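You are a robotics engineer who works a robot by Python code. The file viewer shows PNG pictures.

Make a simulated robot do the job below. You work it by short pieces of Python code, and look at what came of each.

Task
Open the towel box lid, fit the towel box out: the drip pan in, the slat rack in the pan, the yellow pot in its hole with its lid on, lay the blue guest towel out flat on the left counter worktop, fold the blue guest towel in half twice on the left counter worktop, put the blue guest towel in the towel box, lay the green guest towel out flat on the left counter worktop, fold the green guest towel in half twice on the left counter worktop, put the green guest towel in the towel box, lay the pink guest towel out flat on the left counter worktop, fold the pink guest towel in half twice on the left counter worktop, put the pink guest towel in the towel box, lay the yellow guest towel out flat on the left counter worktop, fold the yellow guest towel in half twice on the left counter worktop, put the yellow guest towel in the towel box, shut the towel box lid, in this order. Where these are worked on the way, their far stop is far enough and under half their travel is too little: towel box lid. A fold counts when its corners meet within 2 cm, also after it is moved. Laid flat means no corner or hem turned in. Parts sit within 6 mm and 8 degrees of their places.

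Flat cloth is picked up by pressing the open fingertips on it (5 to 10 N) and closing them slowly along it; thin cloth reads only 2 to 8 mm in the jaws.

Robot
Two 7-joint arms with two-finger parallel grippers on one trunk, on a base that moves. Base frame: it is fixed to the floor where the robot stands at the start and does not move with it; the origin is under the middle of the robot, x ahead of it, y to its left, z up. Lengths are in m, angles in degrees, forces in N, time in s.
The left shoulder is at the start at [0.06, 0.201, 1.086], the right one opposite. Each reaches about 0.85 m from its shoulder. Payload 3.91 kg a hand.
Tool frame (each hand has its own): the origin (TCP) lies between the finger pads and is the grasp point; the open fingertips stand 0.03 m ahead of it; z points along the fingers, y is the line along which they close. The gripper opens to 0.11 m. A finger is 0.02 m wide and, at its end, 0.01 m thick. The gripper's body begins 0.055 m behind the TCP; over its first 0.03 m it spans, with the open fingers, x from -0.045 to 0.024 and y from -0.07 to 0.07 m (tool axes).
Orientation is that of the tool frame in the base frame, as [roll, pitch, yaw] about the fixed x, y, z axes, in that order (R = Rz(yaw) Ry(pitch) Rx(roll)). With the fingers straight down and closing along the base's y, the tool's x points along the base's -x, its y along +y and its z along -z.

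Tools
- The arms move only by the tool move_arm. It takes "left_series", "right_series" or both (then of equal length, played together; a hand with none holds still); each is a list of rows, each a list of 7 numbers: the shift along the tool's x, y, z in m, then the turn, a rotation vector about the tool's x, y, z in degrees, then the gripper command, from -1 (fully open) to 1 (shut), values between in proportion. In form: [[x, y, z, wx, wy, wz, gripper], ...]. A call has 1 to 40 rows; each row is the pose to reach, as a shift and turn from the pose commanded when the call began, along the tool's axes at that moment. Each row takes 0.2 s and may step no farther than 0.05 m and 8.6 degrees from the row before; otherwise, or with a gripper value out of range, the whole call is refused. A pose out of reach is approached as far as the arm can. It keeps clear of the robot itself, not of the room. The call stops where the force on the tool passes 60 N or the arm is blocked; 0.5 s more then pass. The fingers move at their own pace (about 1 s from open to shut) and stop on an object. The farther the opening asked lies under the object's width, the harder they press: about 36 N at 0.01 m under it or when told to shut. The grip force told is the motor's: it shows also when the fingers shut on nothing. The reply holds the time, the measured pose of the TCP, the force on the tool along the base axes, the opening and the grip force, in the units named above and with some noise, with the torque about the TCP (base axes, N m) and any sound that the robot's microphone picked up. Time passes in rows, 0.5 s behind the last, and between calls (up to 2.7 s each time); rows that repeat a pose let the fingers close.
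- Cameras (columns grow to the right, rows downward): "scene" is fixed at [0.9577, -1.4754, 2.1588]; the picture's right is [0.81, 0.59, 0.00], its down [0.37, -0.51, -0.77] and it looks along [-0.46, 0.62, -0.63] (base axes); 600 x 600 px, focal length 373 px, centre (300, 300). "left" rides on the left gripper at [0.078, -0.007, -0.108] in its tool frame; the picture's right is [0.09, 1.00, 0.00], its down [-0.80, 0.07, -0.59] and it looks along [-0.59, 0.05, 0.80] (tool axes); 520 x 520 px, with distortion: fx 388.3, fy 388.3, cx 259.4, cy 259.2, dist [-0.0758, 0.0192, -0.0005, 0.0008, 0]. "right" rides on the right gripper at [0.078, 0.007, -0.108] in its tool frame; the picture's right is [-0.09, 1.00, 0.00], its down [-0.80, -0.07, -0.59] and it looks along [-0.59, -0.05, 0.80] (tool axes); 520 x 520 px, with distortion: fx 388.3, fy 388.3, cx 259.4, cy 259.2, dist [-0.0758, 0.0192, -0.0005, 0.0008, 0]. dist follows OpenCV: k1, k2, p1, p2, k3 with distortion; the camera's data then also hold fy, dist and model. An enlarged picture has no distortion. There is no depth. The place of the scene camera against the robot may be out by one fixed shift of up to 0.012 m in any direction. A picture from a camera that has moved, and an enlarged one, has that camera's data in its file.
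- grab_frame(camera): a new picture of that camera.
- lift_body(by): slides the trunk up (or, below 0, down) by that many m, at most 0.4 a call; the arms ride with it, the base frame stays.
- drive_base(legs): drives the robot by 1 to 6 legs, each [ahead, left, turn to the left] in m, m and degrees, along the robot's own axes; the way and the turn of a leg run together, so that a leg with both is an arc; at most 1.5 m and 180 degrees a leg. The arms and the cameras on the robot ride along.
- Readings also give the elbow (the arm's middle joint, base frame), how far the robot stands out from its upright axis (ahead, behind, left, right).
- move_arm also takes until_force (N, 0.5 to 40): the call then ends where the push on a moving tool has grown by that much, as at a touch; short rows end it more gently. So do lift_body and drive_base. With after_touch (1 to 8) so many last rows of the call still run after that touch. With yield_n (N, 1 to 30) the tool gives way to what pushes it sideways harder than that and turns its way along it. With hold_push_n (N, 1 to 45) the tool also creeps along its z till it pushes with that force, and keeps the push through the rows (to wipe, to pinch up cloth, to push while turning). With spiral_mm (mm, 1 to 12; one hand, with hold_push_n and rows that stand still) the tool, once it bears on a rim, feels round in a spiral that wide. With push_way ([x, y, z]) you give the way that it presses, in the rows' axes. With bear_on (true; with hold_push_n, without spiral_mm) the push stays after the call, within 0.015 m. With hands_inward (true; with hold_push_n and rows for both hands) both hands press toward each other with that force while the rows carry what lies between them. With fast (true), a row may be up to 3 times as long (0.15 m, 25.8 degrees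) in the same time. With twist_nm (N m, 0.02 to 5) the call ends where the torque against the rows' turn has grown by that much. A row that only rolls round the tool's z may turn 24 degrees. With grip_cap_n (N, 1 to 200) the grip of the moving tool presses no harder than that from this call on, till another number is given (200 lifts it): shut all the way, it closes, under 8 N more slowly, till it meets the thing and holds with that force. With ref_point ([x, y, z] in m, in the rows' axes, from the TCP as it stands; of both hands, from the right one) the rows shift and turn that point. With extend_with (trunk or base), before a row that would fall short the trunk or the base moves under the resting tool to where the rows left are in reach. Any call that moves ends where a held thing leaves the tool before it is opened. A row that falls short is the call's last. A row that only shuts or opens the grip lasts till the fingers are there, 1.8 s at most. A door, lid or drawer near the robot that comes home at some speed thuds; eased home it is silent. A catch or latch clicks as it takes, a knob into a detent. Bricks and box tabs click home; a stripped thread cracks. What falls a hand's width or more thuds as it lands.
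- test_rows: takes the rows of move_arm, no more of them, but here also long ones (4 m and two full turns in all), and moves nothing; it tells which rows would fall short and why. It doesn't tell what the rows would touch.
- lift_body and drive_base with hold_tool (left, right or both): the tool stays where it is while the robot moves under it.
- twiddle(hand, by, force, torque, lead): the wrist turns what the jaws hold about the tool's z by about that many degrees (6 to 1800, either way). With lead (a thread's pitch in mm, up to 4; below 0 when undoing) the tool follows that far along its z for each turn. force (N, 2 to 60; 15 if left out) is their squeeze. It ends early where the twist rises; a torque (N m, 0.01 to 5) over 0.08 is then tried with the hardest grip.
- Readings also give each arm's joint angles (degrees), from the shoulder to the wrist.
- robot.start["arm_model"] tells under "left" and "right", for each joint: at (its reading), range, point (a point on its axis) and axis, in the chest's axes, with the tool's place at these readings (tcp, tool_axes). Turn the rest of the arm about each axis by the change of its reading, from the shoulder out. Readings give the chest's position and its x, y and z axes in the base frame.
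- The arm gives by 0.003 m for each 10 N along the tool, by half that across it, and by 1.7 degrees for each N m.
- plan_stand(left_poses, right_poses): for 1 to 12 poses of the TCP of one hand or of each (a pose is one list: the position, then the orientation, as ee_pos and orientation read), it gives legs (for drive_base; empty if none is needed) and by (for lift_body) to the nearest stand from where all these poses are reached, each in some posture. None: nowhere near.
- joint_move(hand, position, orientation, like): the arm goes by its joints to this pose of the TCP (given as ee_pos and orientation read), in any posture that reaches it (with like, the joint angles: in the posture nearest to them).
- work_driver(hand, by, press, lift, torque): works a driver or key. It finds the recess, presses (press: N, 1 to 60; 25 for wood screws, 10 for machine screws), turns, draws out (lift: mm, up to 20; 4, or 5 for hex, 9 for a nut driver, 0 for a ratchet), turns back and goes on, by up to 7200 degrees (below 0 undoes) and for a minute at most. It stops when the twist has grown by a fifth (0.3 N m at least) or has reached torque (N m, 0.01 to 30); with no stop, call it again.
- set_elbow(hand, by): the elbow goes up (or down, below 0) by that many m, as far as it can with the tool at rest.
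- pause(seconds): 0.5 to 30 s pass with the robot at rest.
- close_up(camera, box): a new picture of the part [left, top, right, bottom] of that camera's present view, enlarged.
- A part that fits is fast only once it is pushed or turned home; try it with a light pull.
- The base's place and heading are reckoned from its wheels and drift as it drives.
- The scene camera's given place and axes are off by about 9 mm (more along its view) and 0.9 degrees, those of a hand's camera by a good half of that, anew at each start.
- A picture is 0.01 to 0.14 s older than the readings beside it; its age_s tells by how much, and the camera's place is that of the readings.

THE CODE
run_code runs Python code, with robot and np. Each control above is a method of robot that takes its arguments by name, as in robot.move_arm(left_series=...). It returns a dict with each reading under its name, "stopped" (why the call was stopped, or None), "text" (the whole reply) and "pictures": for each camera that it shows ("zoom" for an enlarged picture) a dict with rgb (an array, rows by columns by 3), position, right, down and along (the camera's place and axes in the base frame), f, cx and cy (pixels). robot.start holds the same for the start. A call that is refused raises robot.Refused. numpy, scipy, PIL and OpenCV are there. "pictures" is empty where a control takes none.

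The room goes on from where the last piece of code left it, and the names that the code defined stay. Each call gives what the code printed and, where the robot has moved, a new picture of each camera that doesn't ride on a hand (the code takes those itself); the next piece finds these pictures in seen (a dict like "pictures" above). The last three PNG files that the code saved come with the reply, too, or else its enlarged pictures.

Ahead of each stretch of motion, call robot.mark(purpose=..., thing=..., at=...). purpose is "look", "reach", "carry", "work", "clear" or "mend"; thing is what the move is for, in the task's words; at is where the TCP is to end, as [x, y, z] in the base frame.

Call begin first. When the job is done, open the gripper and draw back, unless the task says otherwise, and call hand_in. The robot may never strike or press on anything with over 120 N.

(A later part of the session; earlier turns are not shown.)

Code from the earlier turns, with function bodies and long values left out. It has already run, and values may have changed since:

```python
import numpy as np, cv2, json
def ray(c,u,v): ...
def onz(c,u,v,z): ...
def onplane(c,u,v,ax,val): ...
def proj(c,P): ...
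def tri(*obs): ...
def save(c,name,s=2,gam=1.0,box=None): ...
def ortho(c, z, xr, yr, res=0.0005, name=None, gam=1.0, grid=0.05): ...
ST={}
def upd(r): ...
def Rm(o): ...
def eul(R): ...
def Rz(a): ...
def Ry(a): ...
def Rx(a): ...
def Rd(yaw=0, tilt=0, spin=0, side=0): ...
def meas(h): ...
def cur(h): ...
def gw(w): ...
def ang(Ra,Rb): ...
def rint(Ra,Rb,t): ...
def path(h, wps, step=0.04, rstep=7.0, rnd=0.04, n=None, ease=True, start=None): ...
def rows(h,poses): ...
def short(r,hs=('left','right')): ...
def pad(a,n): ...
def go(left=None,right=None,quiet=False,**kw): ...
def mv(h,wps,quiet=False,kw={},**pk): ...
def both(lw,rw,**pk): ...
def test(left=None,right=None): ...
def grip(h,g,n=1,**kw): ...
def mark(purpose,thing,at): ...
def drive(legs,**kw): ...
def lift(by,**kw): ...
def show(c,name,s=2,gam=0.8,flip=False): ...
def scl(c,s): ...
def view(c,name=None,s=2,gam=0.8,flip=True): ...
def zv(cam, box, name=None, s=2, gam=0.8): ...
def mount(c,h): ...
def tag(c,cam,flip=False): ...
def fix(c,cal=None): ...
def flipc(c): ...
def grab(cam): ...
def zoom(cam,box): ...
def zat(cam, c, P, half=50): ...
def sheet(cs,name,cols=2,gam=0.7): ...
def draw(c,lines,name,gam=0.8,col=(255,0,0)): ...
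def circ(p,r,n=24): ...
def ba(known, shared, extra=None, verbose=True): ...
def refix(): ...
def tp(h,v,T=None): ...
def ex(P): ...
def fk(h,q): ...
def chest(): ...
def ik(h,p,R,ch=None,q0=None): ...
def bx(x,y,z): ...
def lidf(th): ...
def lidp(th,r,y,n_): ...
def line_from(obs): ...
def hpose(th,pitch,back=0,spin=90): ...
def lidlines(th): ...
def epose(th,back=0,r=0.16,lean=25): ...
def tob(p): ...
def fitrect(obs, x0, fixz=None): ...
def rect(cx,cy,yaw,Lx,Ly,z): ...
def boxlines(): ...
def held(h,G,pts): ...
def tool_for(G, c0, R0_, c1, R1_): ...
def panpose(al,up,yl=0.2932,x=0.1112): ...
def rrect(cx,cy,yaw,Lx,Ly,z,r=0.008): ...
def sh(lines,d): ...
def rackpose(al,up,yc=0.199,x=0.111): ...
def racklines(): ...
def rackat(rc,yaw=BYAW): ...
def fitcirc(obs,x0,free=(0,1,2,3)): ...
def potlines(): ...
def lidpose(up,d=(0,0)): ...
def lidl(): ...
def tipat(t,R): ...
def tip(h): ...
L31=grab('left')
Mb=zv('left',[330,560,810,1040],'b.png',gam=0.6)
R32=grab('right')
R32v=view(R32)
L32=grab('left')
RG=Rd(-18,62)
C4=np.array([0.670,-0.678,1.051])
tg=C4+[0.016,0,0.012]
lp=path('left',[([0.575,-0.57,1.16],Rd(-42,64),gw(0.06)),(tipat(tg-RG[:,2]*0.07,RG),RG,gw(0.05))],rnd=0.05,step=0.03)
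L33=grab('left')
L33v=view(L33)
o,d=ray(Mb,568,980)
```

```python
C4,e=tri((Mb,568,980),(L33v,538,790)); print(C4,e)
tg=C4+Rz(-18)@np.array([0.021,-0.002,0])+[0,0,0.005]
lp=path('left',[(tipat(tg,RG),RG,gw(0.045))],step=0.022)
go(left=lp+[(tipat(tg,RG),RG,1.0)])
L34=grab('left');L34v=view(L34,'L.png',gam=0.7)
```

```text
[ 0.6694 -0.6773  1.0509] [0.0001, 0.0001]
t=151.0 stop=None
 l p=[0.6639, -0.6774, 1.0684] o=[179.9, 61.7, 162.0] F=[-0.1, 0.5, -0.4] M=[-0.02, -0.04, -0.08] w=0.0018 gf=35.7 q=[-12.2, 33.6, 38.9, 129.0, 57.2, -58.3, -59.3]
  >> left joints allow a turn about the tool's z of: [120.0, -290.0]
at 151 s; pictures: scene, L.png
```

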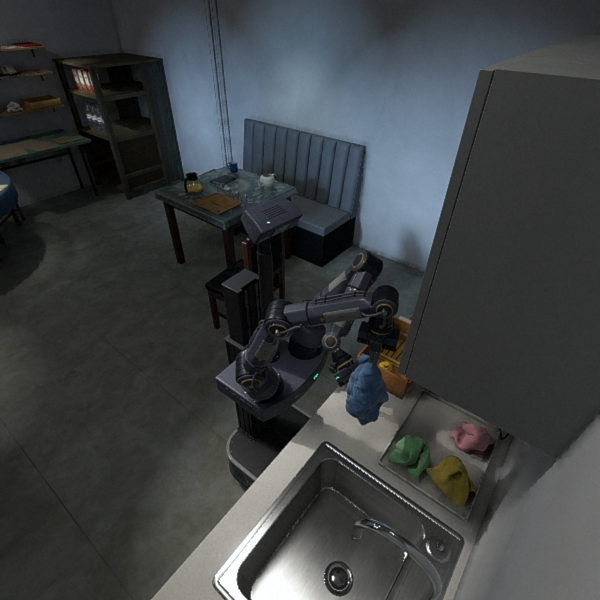

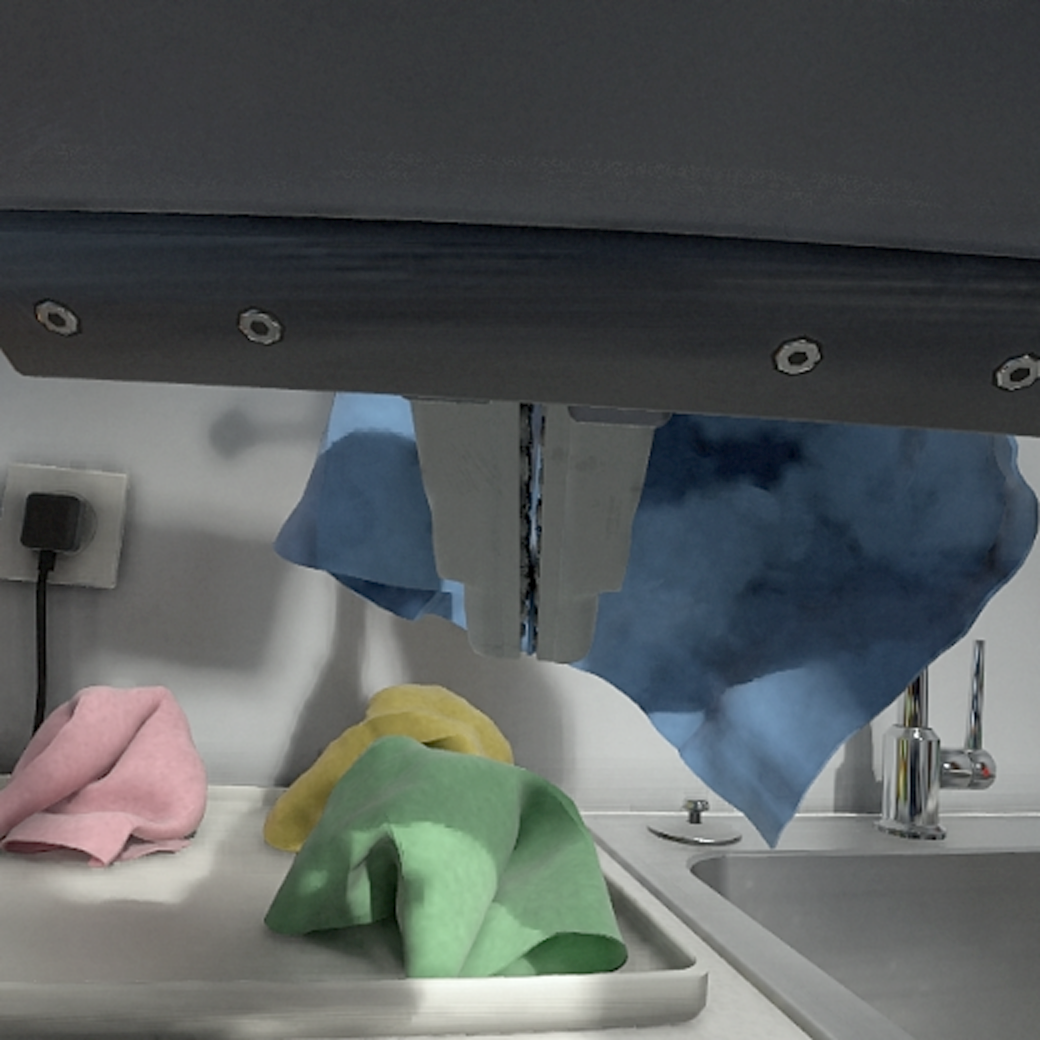

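```python
RLh=Rd(-88,45)
lw=[(tipat([0.675,-0.60,1.13],Rd(-50,58)),Rd(-50,58)),(tipat([0.665,-0.60,1.29],RLh),RLh)]
rw=[(tipat([0.675,-0.785,1.24],Rd(-62,0)),Rd(-62,0)),(tipat([0.665,-0.745,1.13],Rd(-45,0)),Rd(-45,0))]
m=both(lw,rw,step=0.025,rstep=6,rnd=0.08); test(**m)
for (p,R,g),(p2,R2_,g2) in list(zip(m['left'],m['right']))[::2]:
    a=p+R[:,2]*0.03;b=p2+R2_[:,2]*0.03;print(a,b,np.linalg.norm(a-b).round(3))
```

```text
every row is in reach
[ 0.6876 -0.6768  1.0637] [ 0.6883 -0.7276  1.2798] 0.222
[ 0.6832 -0.647   1.0899] [ 0.6824 -0.7527  1.2623] 0.202
[ 0.6786 -0.6211  1.1202] [ 0.677  -0.7699  1.2399] 0.191
[ 0.6745 -0.6069  1.1568] [ 0.6733 -0.7723  1.2159] 0.176
[ 0.6711 -0.6016  1.1969] [ 0.6704 -0.7667  1.1898] 0.165
[ 0.6681 -0.6012  1.2421] [ 0.6678 -0.7561  1.1606] 0.175
[ 0.6655 -0.6003  1.282 ] [ 0.6655 -0.7469  1.1351] 0.208
at 152 s; pictures: scene
```

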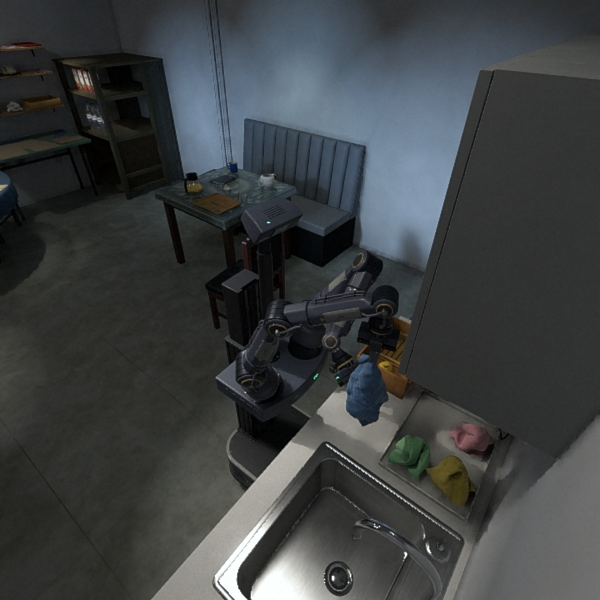

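```python
lw=[(tipat([0.675,-0.60,1.14],Rd(-50,58)),Rd(-50,58)),(tipat([0.665,-0.595,1.29],RLh),RLh)]
rw=[(tipat([0.675,-0.775,1.265],Rd(-60,0)),Rd(-60,0)),(tipat([0.67,-0.785,1.21],Rd(-30,0)),Rd(-30,0))]
m=both(lw,rw,step=0.028,rstep=6.5,rnd=0.08)
mark('carry','blue guest towel',m['left'][-1][0])
go(**m)
RV=Rd(62,58)
rp=[(*cur('right'),gw(0.04))]+path('right',[([0.65,-0.86,1.24],Rd(10,15),gw(0.06)),([0.60,-0.87,1.18],RV,gw(0.07))],start=(*cur('right'),gw(0.04)),rnd=0.05,rstep=7.5)
test(right=rp)
mark('reach','blue guest towel',[0.66,-0.72,1.08])
go(right=rp)
```

```text
t=155.2 stop=None
 l p=[0.6647, -0.5745, 1.3105] o=[-179.7, 44.9, 92.5] F=[-0.4, 0.2, -0.1] M=[-0.01, -0.04, 0.08] w=0.0018 gf=36.0 q=[1.2, 11.7, 23.4, 75.1, 17.3, 82.3, -65.5]
 r p=[0.6703, -0.7834, 1.2379] o=[180.0, -0.1, 149.6] F=[0.1, 0.0, 0.2] M=[0.02, 0.01, -0.04] w=0.0018 gf=35.5 q=[-32.8, 19.5, -10.1, 71.7, -15.1, 96.9, 50.7]
  >> left joints allow a turn about the tool's z of: [110.0, -240.0] | right joints allow a turn about the tool's z of: [130.0, -230.0]
every row is in reach
t=160.3 stop=None
 r p=[0.599, -0.8686, 1.1776] o=[179.8, 57.8, -118.6] F=[0.2, 0.1, -0.7] M=[0.05, -0.01, 0.03] w=0.0688 gf=0.1 q=[-32.0, -11.8, -46.4, 113.4, 33.0, 63.1, -95.3]
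  >> right joints allow a turn about the tool's z of: [270.0, -160.0]
at 160 s; pictures: scene
```

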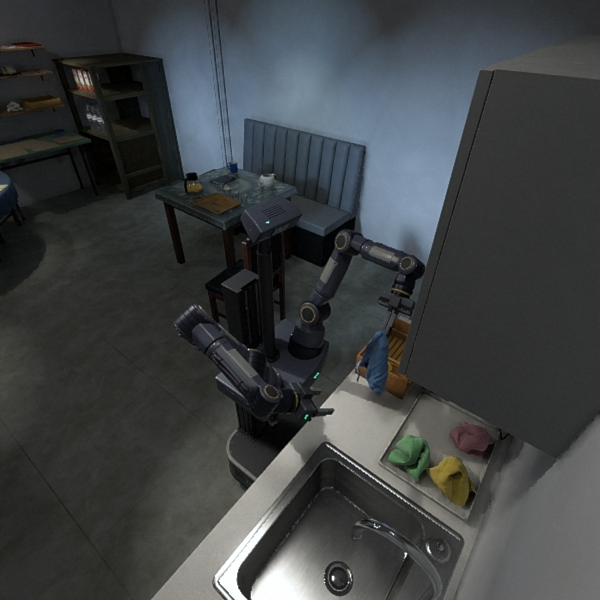

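```python
R35=grab('right');R35v=view(R35,'R.png',gam=0.6)
L35=grab('left');L35v=view(L35,'L.png',gam=0.7)
S35=grab('scene'); Se=view(zat('scene',S35,[0.665,-0.62,1.13],48),'a.png',2,0.6,False)
```

```text
at 162 s; pictures: R.png, L.png, a.png
```

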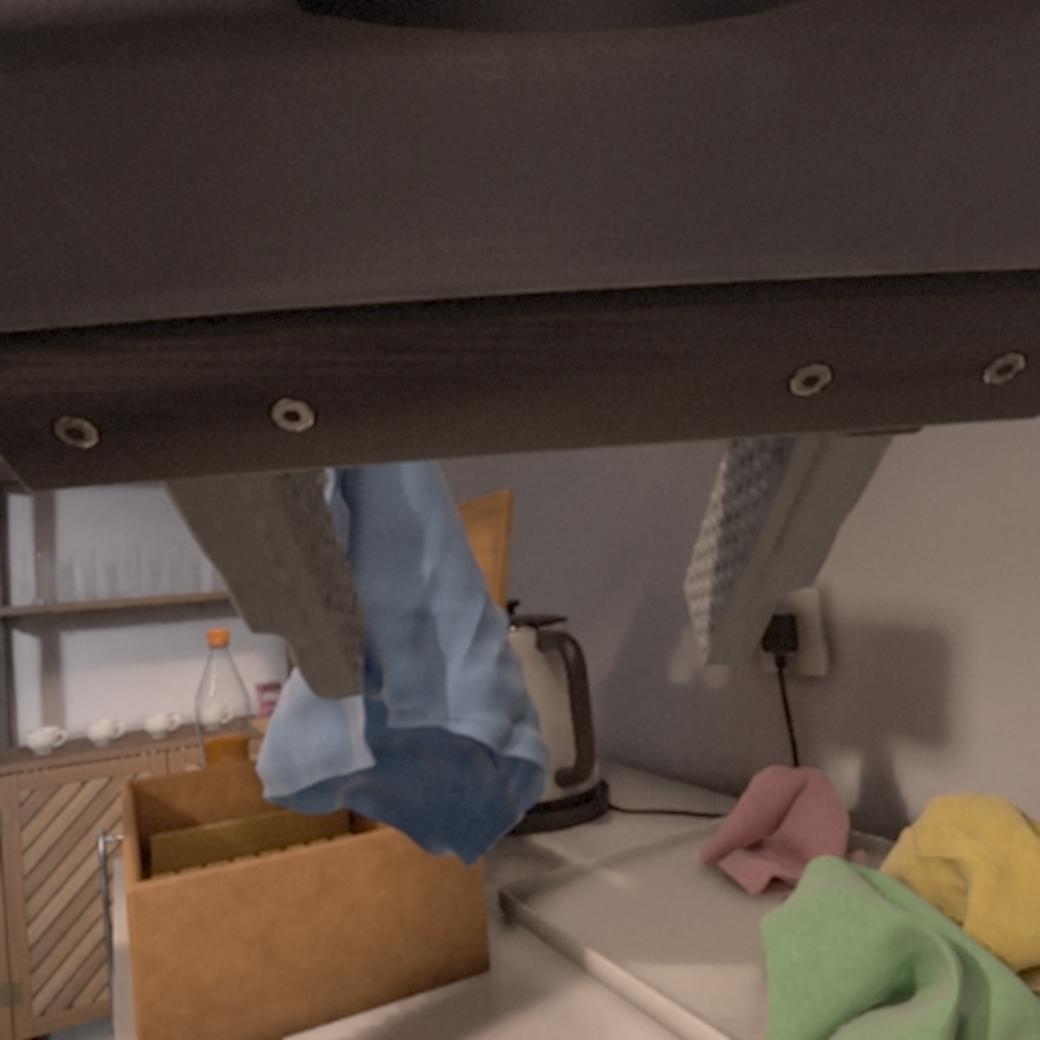

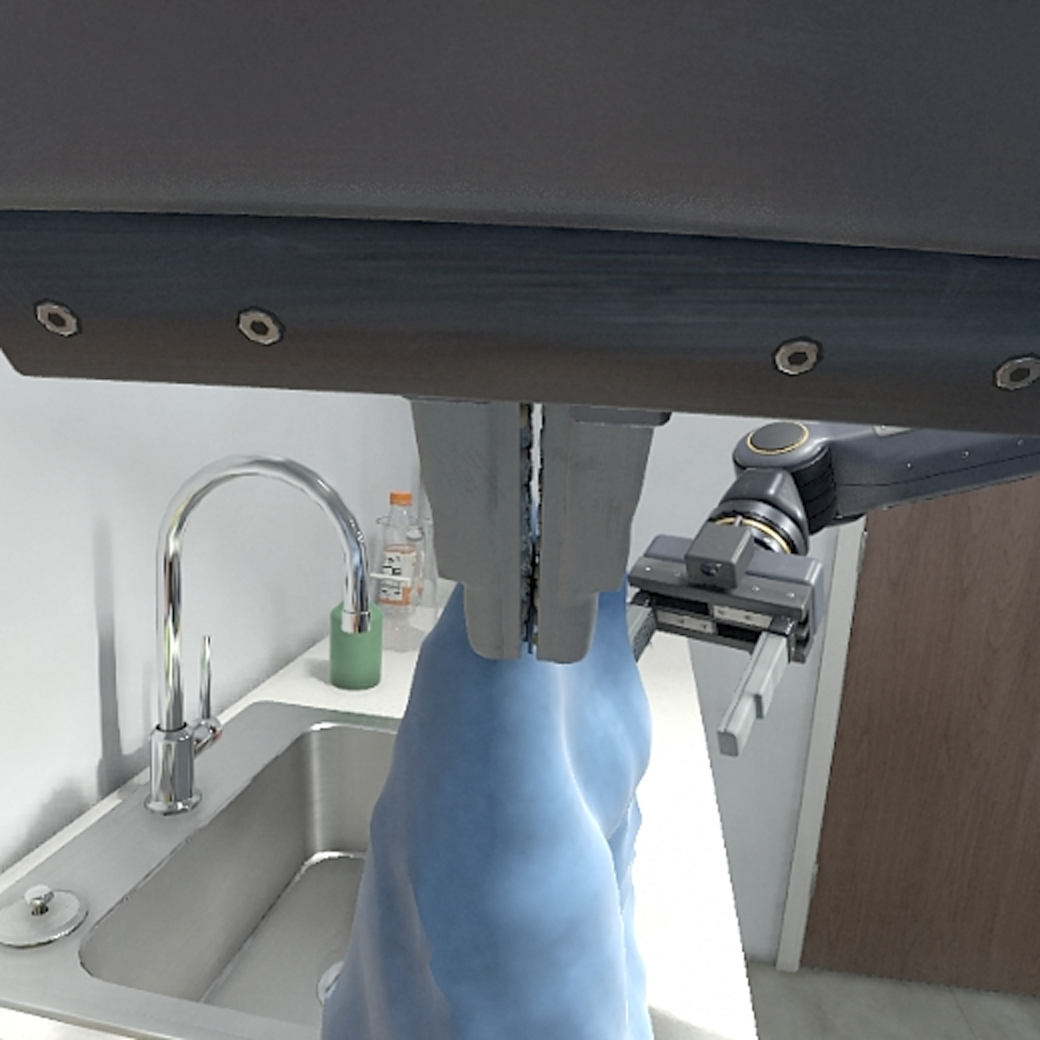

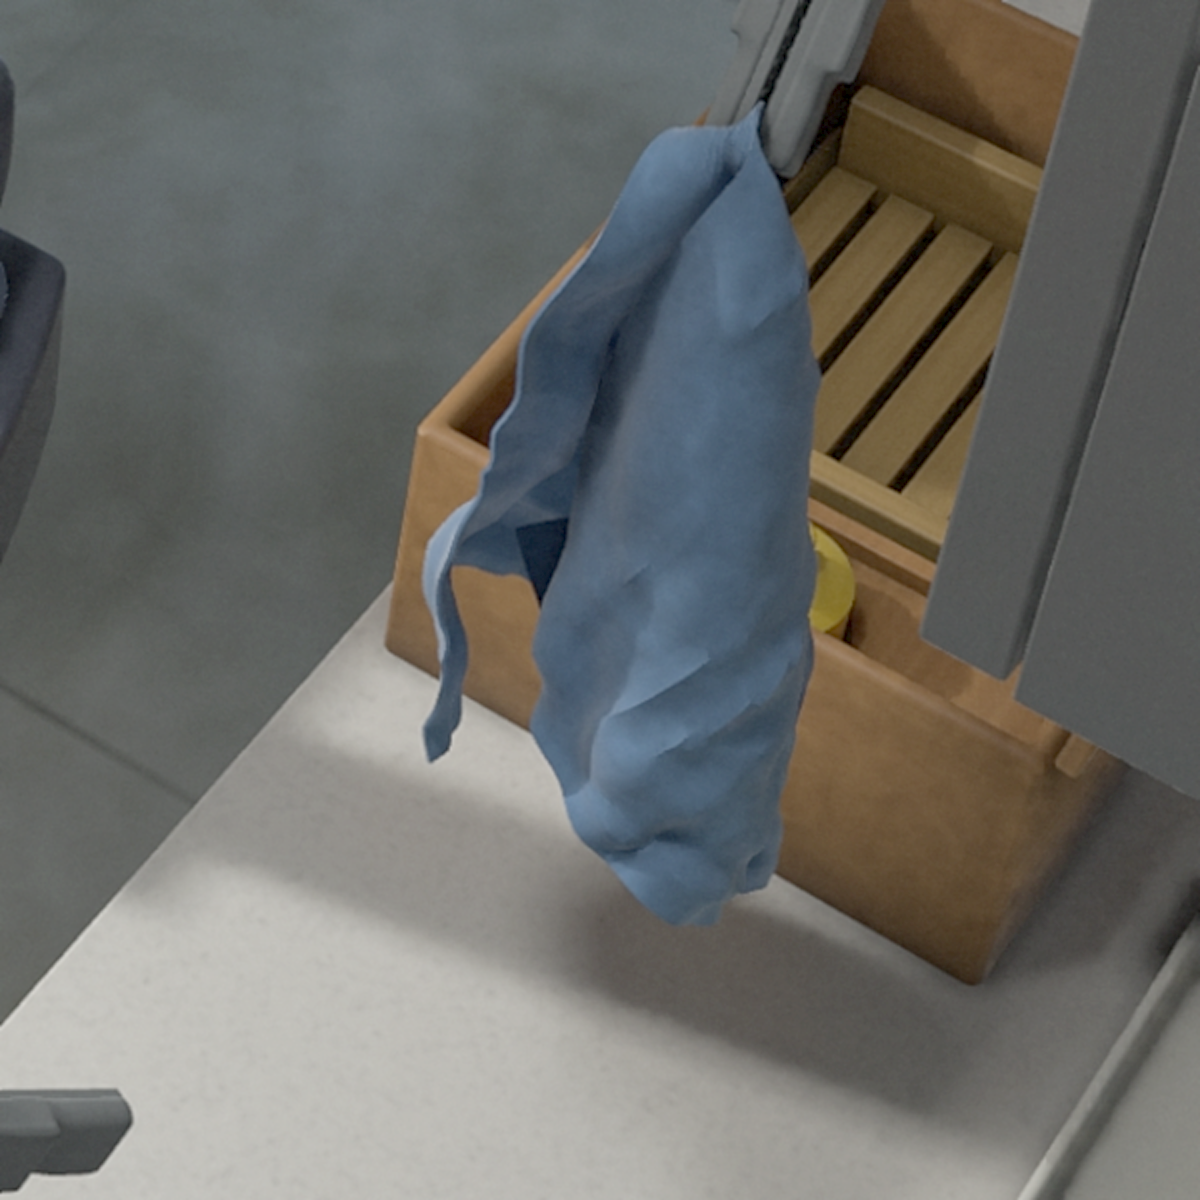

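```python
print(tri((Se,432,762),(R35v,375,765)),tri((Se,565,795),(R35v,388,725)))
RLh=Rd(-88,-5)
lp=path('left',[(tipat([0.665,-0.60,1.275],RLh),RLh)],rstep=6); test(left=lp)
mark('carry','blue guest towel',lp[-1][0])
go(left=lp)
```

```text
(array([ 0.6406, -0.6719,  1.0998]), [0.0032, 0.0032]) (array([ 0.666 , -0.6541,  1.1049]), [0.0159, 0.0159])
every row is in reach
t=167.1 stop=None
 l p=[0.6657, -0.6044, 1.3039] o=[-179.7, -5.4, 92.0] F=[-0.2, 0.0, -0.4] M=[0.01, -0.02, 0.03] w=0.0018 gf=35.8 q=[-37.3, 31.8, 5.1, 49.1, -23.2, 115.5, -51.0]
  >> left joints allow a turn about the tool's z of: [120.0, -240.0]
at 167 s; pictures: scene
```

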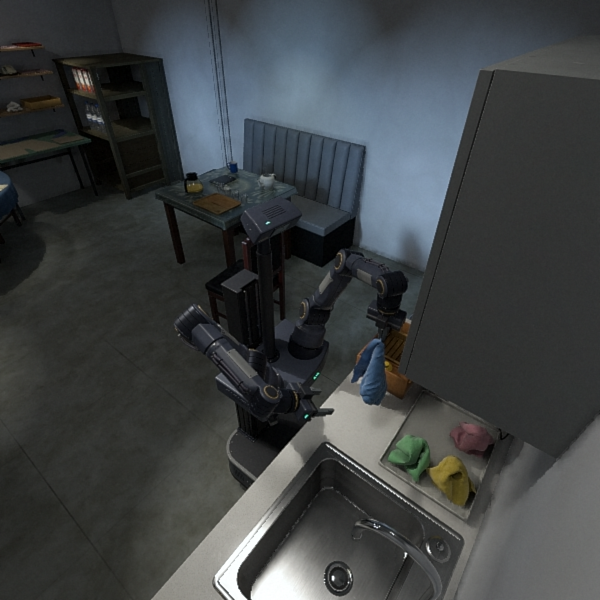

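```python
R36=grab('right');R36v=view(R36,'R.png',gam=0.6)
L36=grab('left');L36v=view(L36,'L.png',gam=0.7)
S36=grab('scene'); Se=view(zat('scene',S36,[0.665,-0.62,1.13],48),'a.png',2,0.6,False)
```

```text
at 167 s; pictures: R.png, L.png, a.png
```

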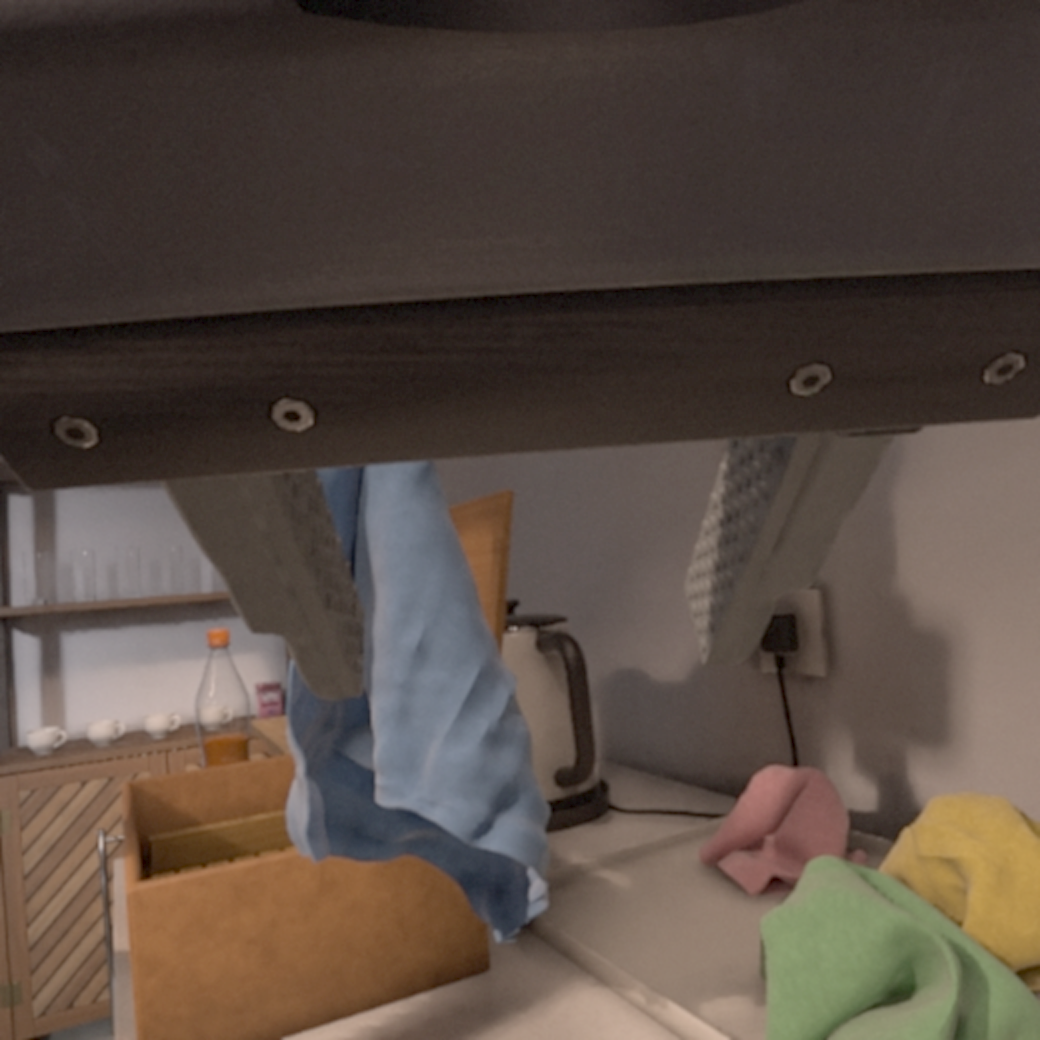

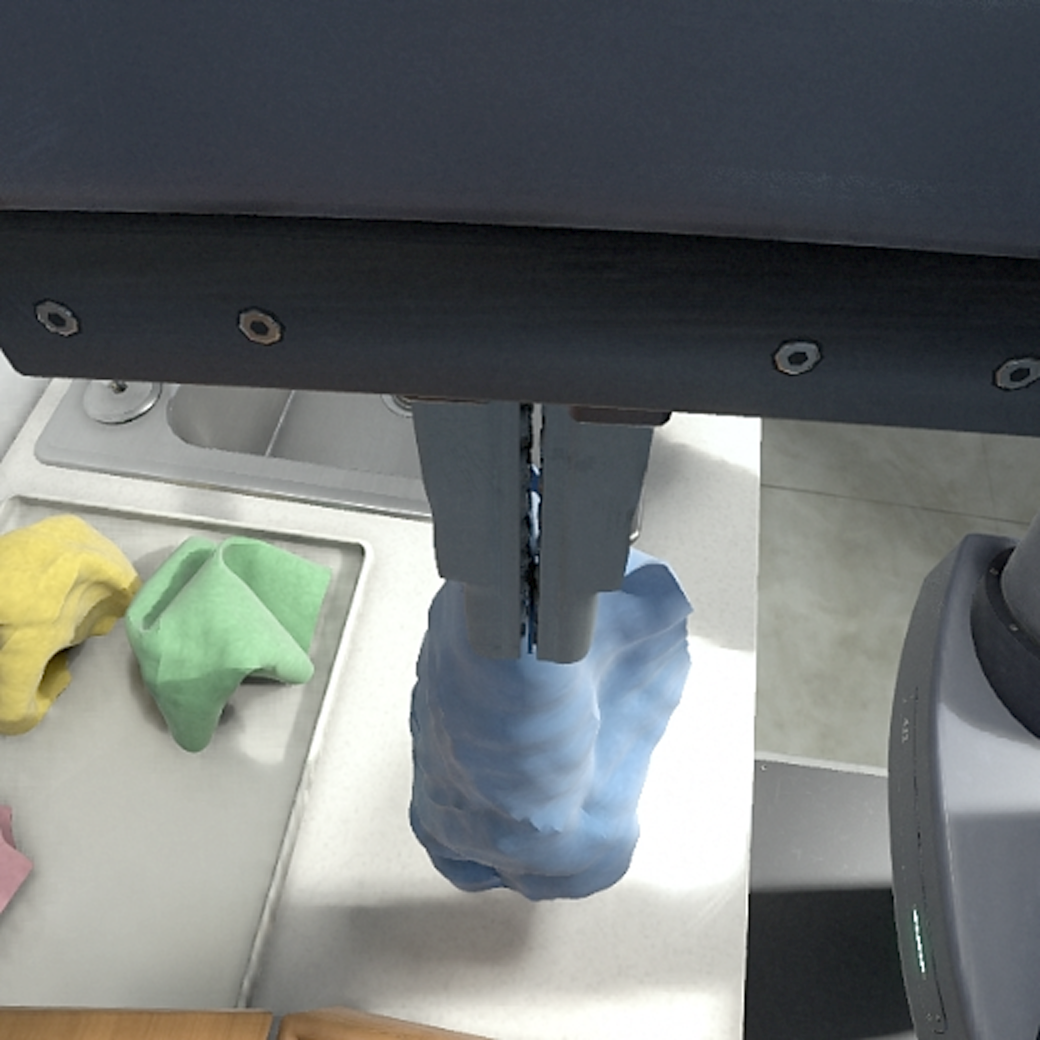

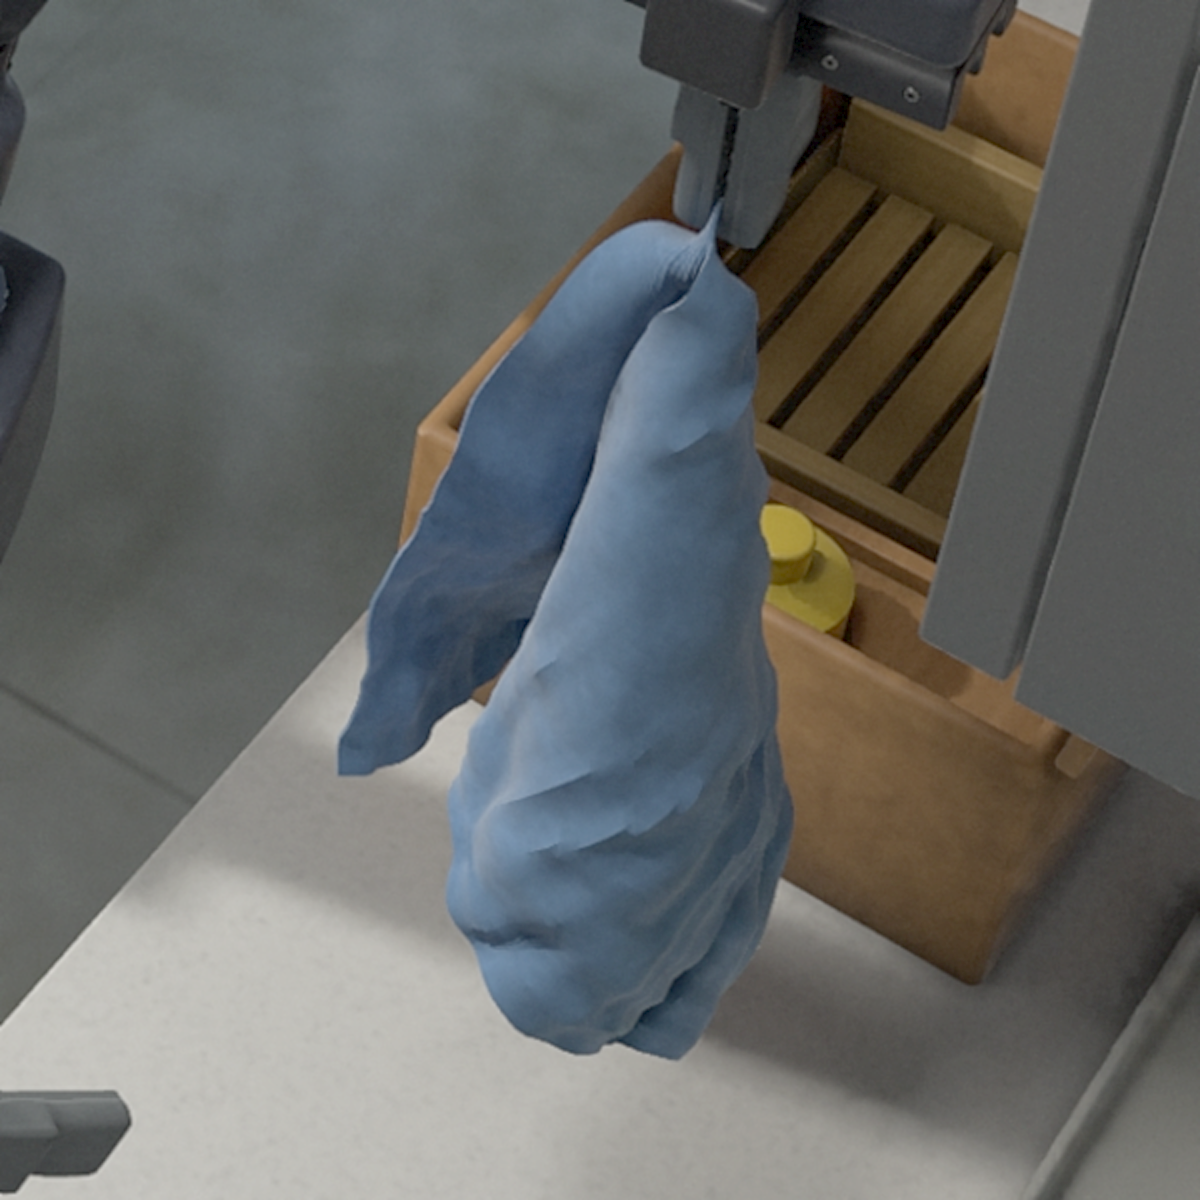

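```python
print('C3',tri((Se,340,773),(R36v,315,860)))
RLh=Rd(0,0)
lp=path('left',[(tipat([0.665,-0.61,1.275],RLh),RLh)],rstep=6.5); test(left=lp)
go(left=lp)
```

```text
C3 (array([ 0.6125, -0.6673,  1.0665]), [0.0017, 0.0017])
every row is in reach
t=170.7 stop=None
 l p=[0.6655, -0.611, 1.304] o=[179.7, -0.2, -179.6] F=[-0.2, -0.2, -0.5] M=[0.03, -0.02, -0.05] w=0.0018 gf=35.7 q=[-43.9, 30.4, -10.0, 50.6, -12.2, 110.9, 33.9]
  >> left joints allow a turn about the tool's z of: [210.0, -150.0]
at 171 s; pictures: scene
```

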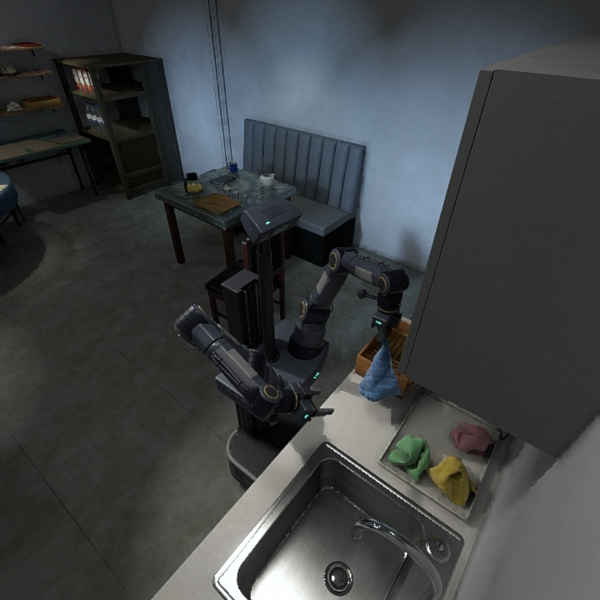

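```python
R37=grab('right');R37v=view(R37,'R.png',gam=0.6)
L37=grab('left');L37v=view(L37,'L.png',gam=0.7)
S37=grab('scene'); Se=view(zat('scene',S37,[0.665,-0.62,1.13],48),'a.png',2,0.6,False)
```

```text
at 172 s; pictures: R.png, L.png, a.png
```

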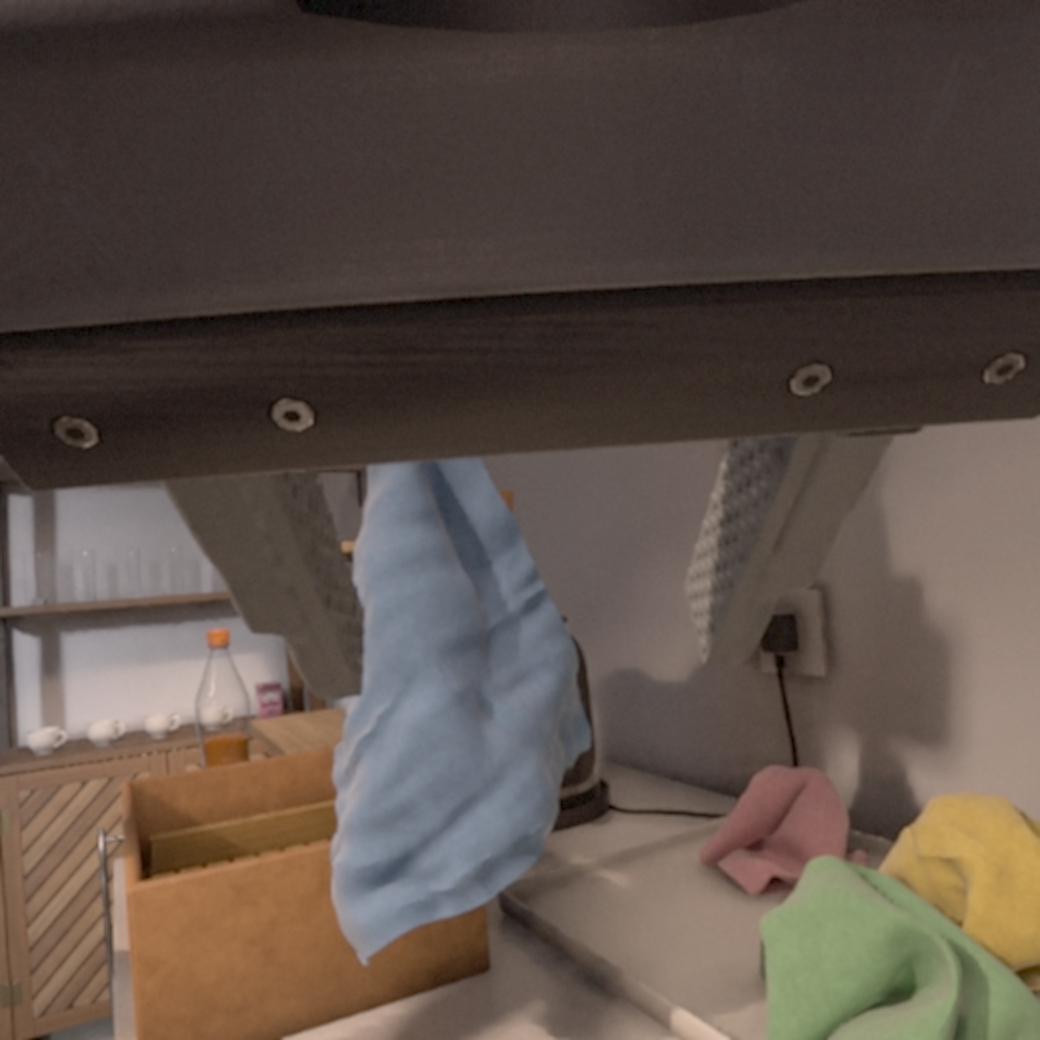

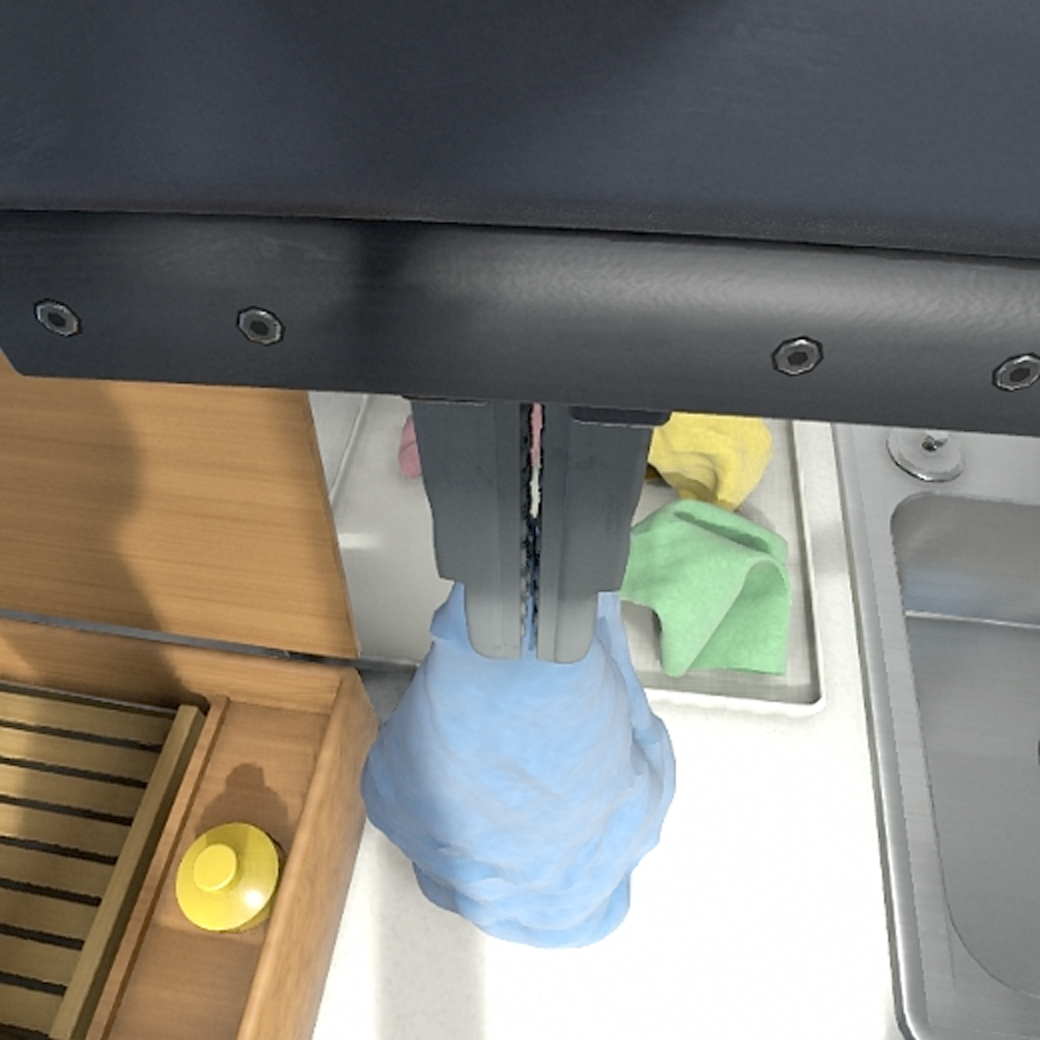

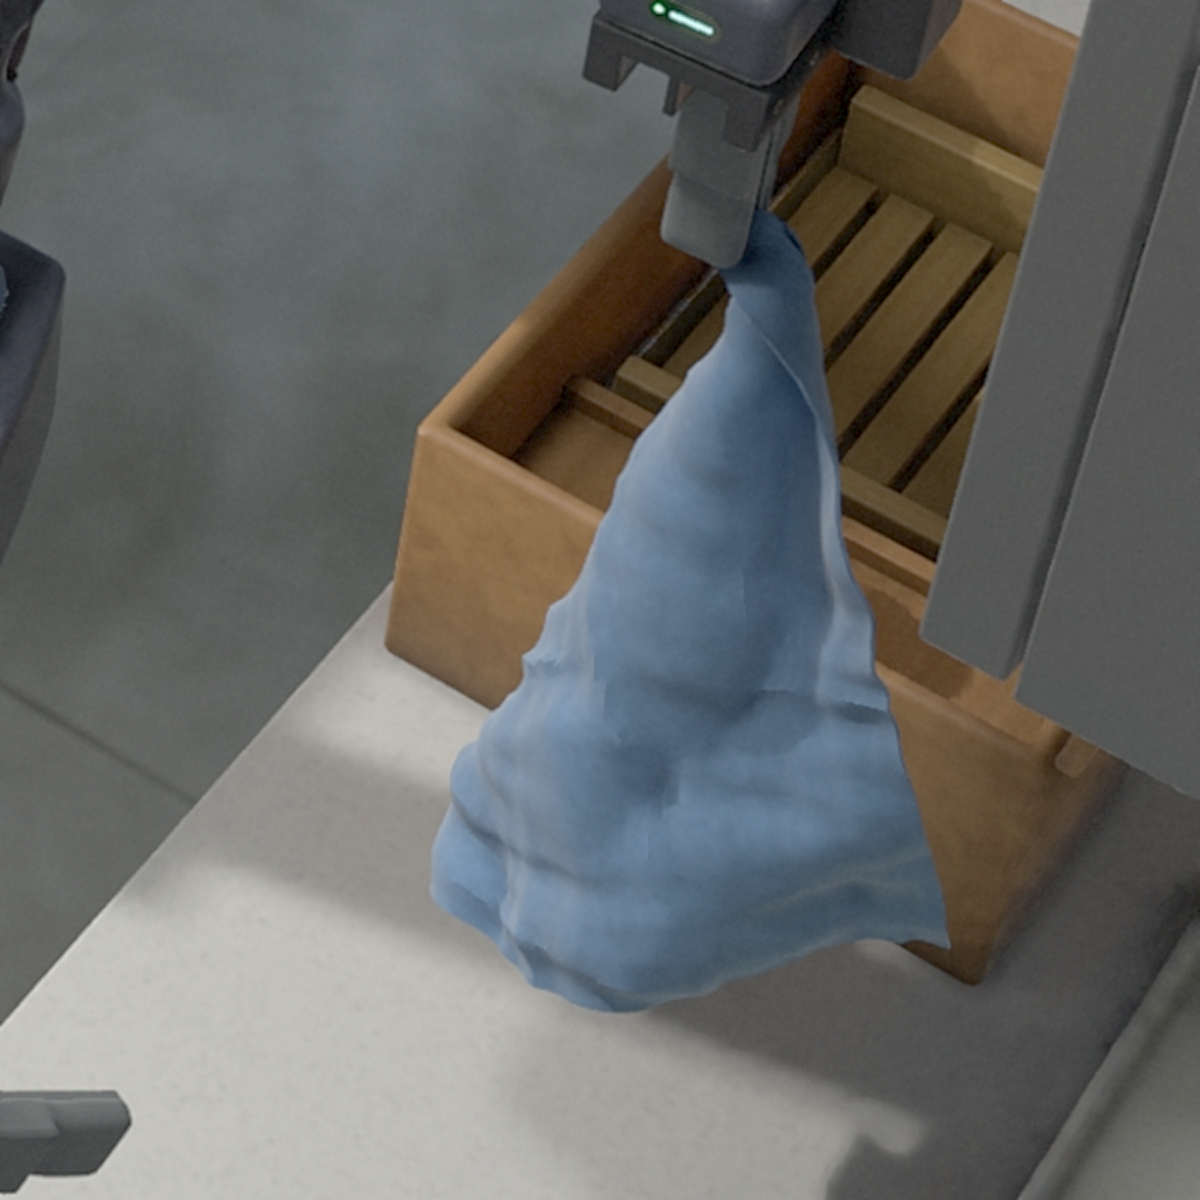

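```python
print('C3',tri((Se,948,945),(R37v,590,745)))
RLh=Rd(-68,0); RV=Rd(70,72)
m=both([(tipat([0.665,-0.61,1.275],RLh),RLh)],[(tipat([0.635,-0.80,1.095],RV),RV,gw(0.06))],rstep=5.5); test(**m)
mark('reach','blue guest towel',[0.66,-0.70,1.08])
go(**m)
```

```text
C3 (array([ 0.7814, -0.6255,  1.0768]), [0.0016, 0.0016])
every row is in reach
t=176.2 stop=None
 l p=[0.6649, -0.6104, 1.3037] o=[180.0, -0.2, 112.2] F=[-0.2, -0.3, -0.6] M=[0.04, -0.03, 0.04] w=0.0018 gf=36.0 q=[-37.4, 29.8, 3.1, 51.3, -18.1, 111.3, -30.4]
 r p=[0.6247, -0.8257, 1.1014] o=[-179.8, 71.8, -109.9] F=[0.3, 0.5, -0.9] M=[0.06, -0.04, 0.03] w=0.0598 gf=0.1 q=[-23.6, 17.7, -55.6, 118.9, 67.6, 81.5, -139.3]
  >> left joints allow a turn about the tool's z of: [150.0, -220.0] | right joints allow a turn about the tool's z of: [320.0, -30.0]
at 176 s; pictures: scene
```

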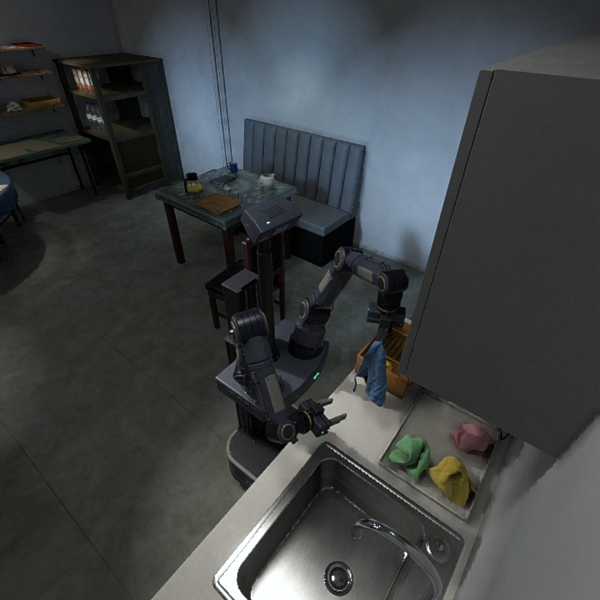

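```python
R38=grab('right');R38v=view(R38,'R.png',gam=0.6)
S38=grab('scene'); Se=view(zat('scene',S38,[0.665,-0.62,1.13],48),'a.png',2,0.6,False)
```

```text
at 177 s; pictures: R.png, a.png
```

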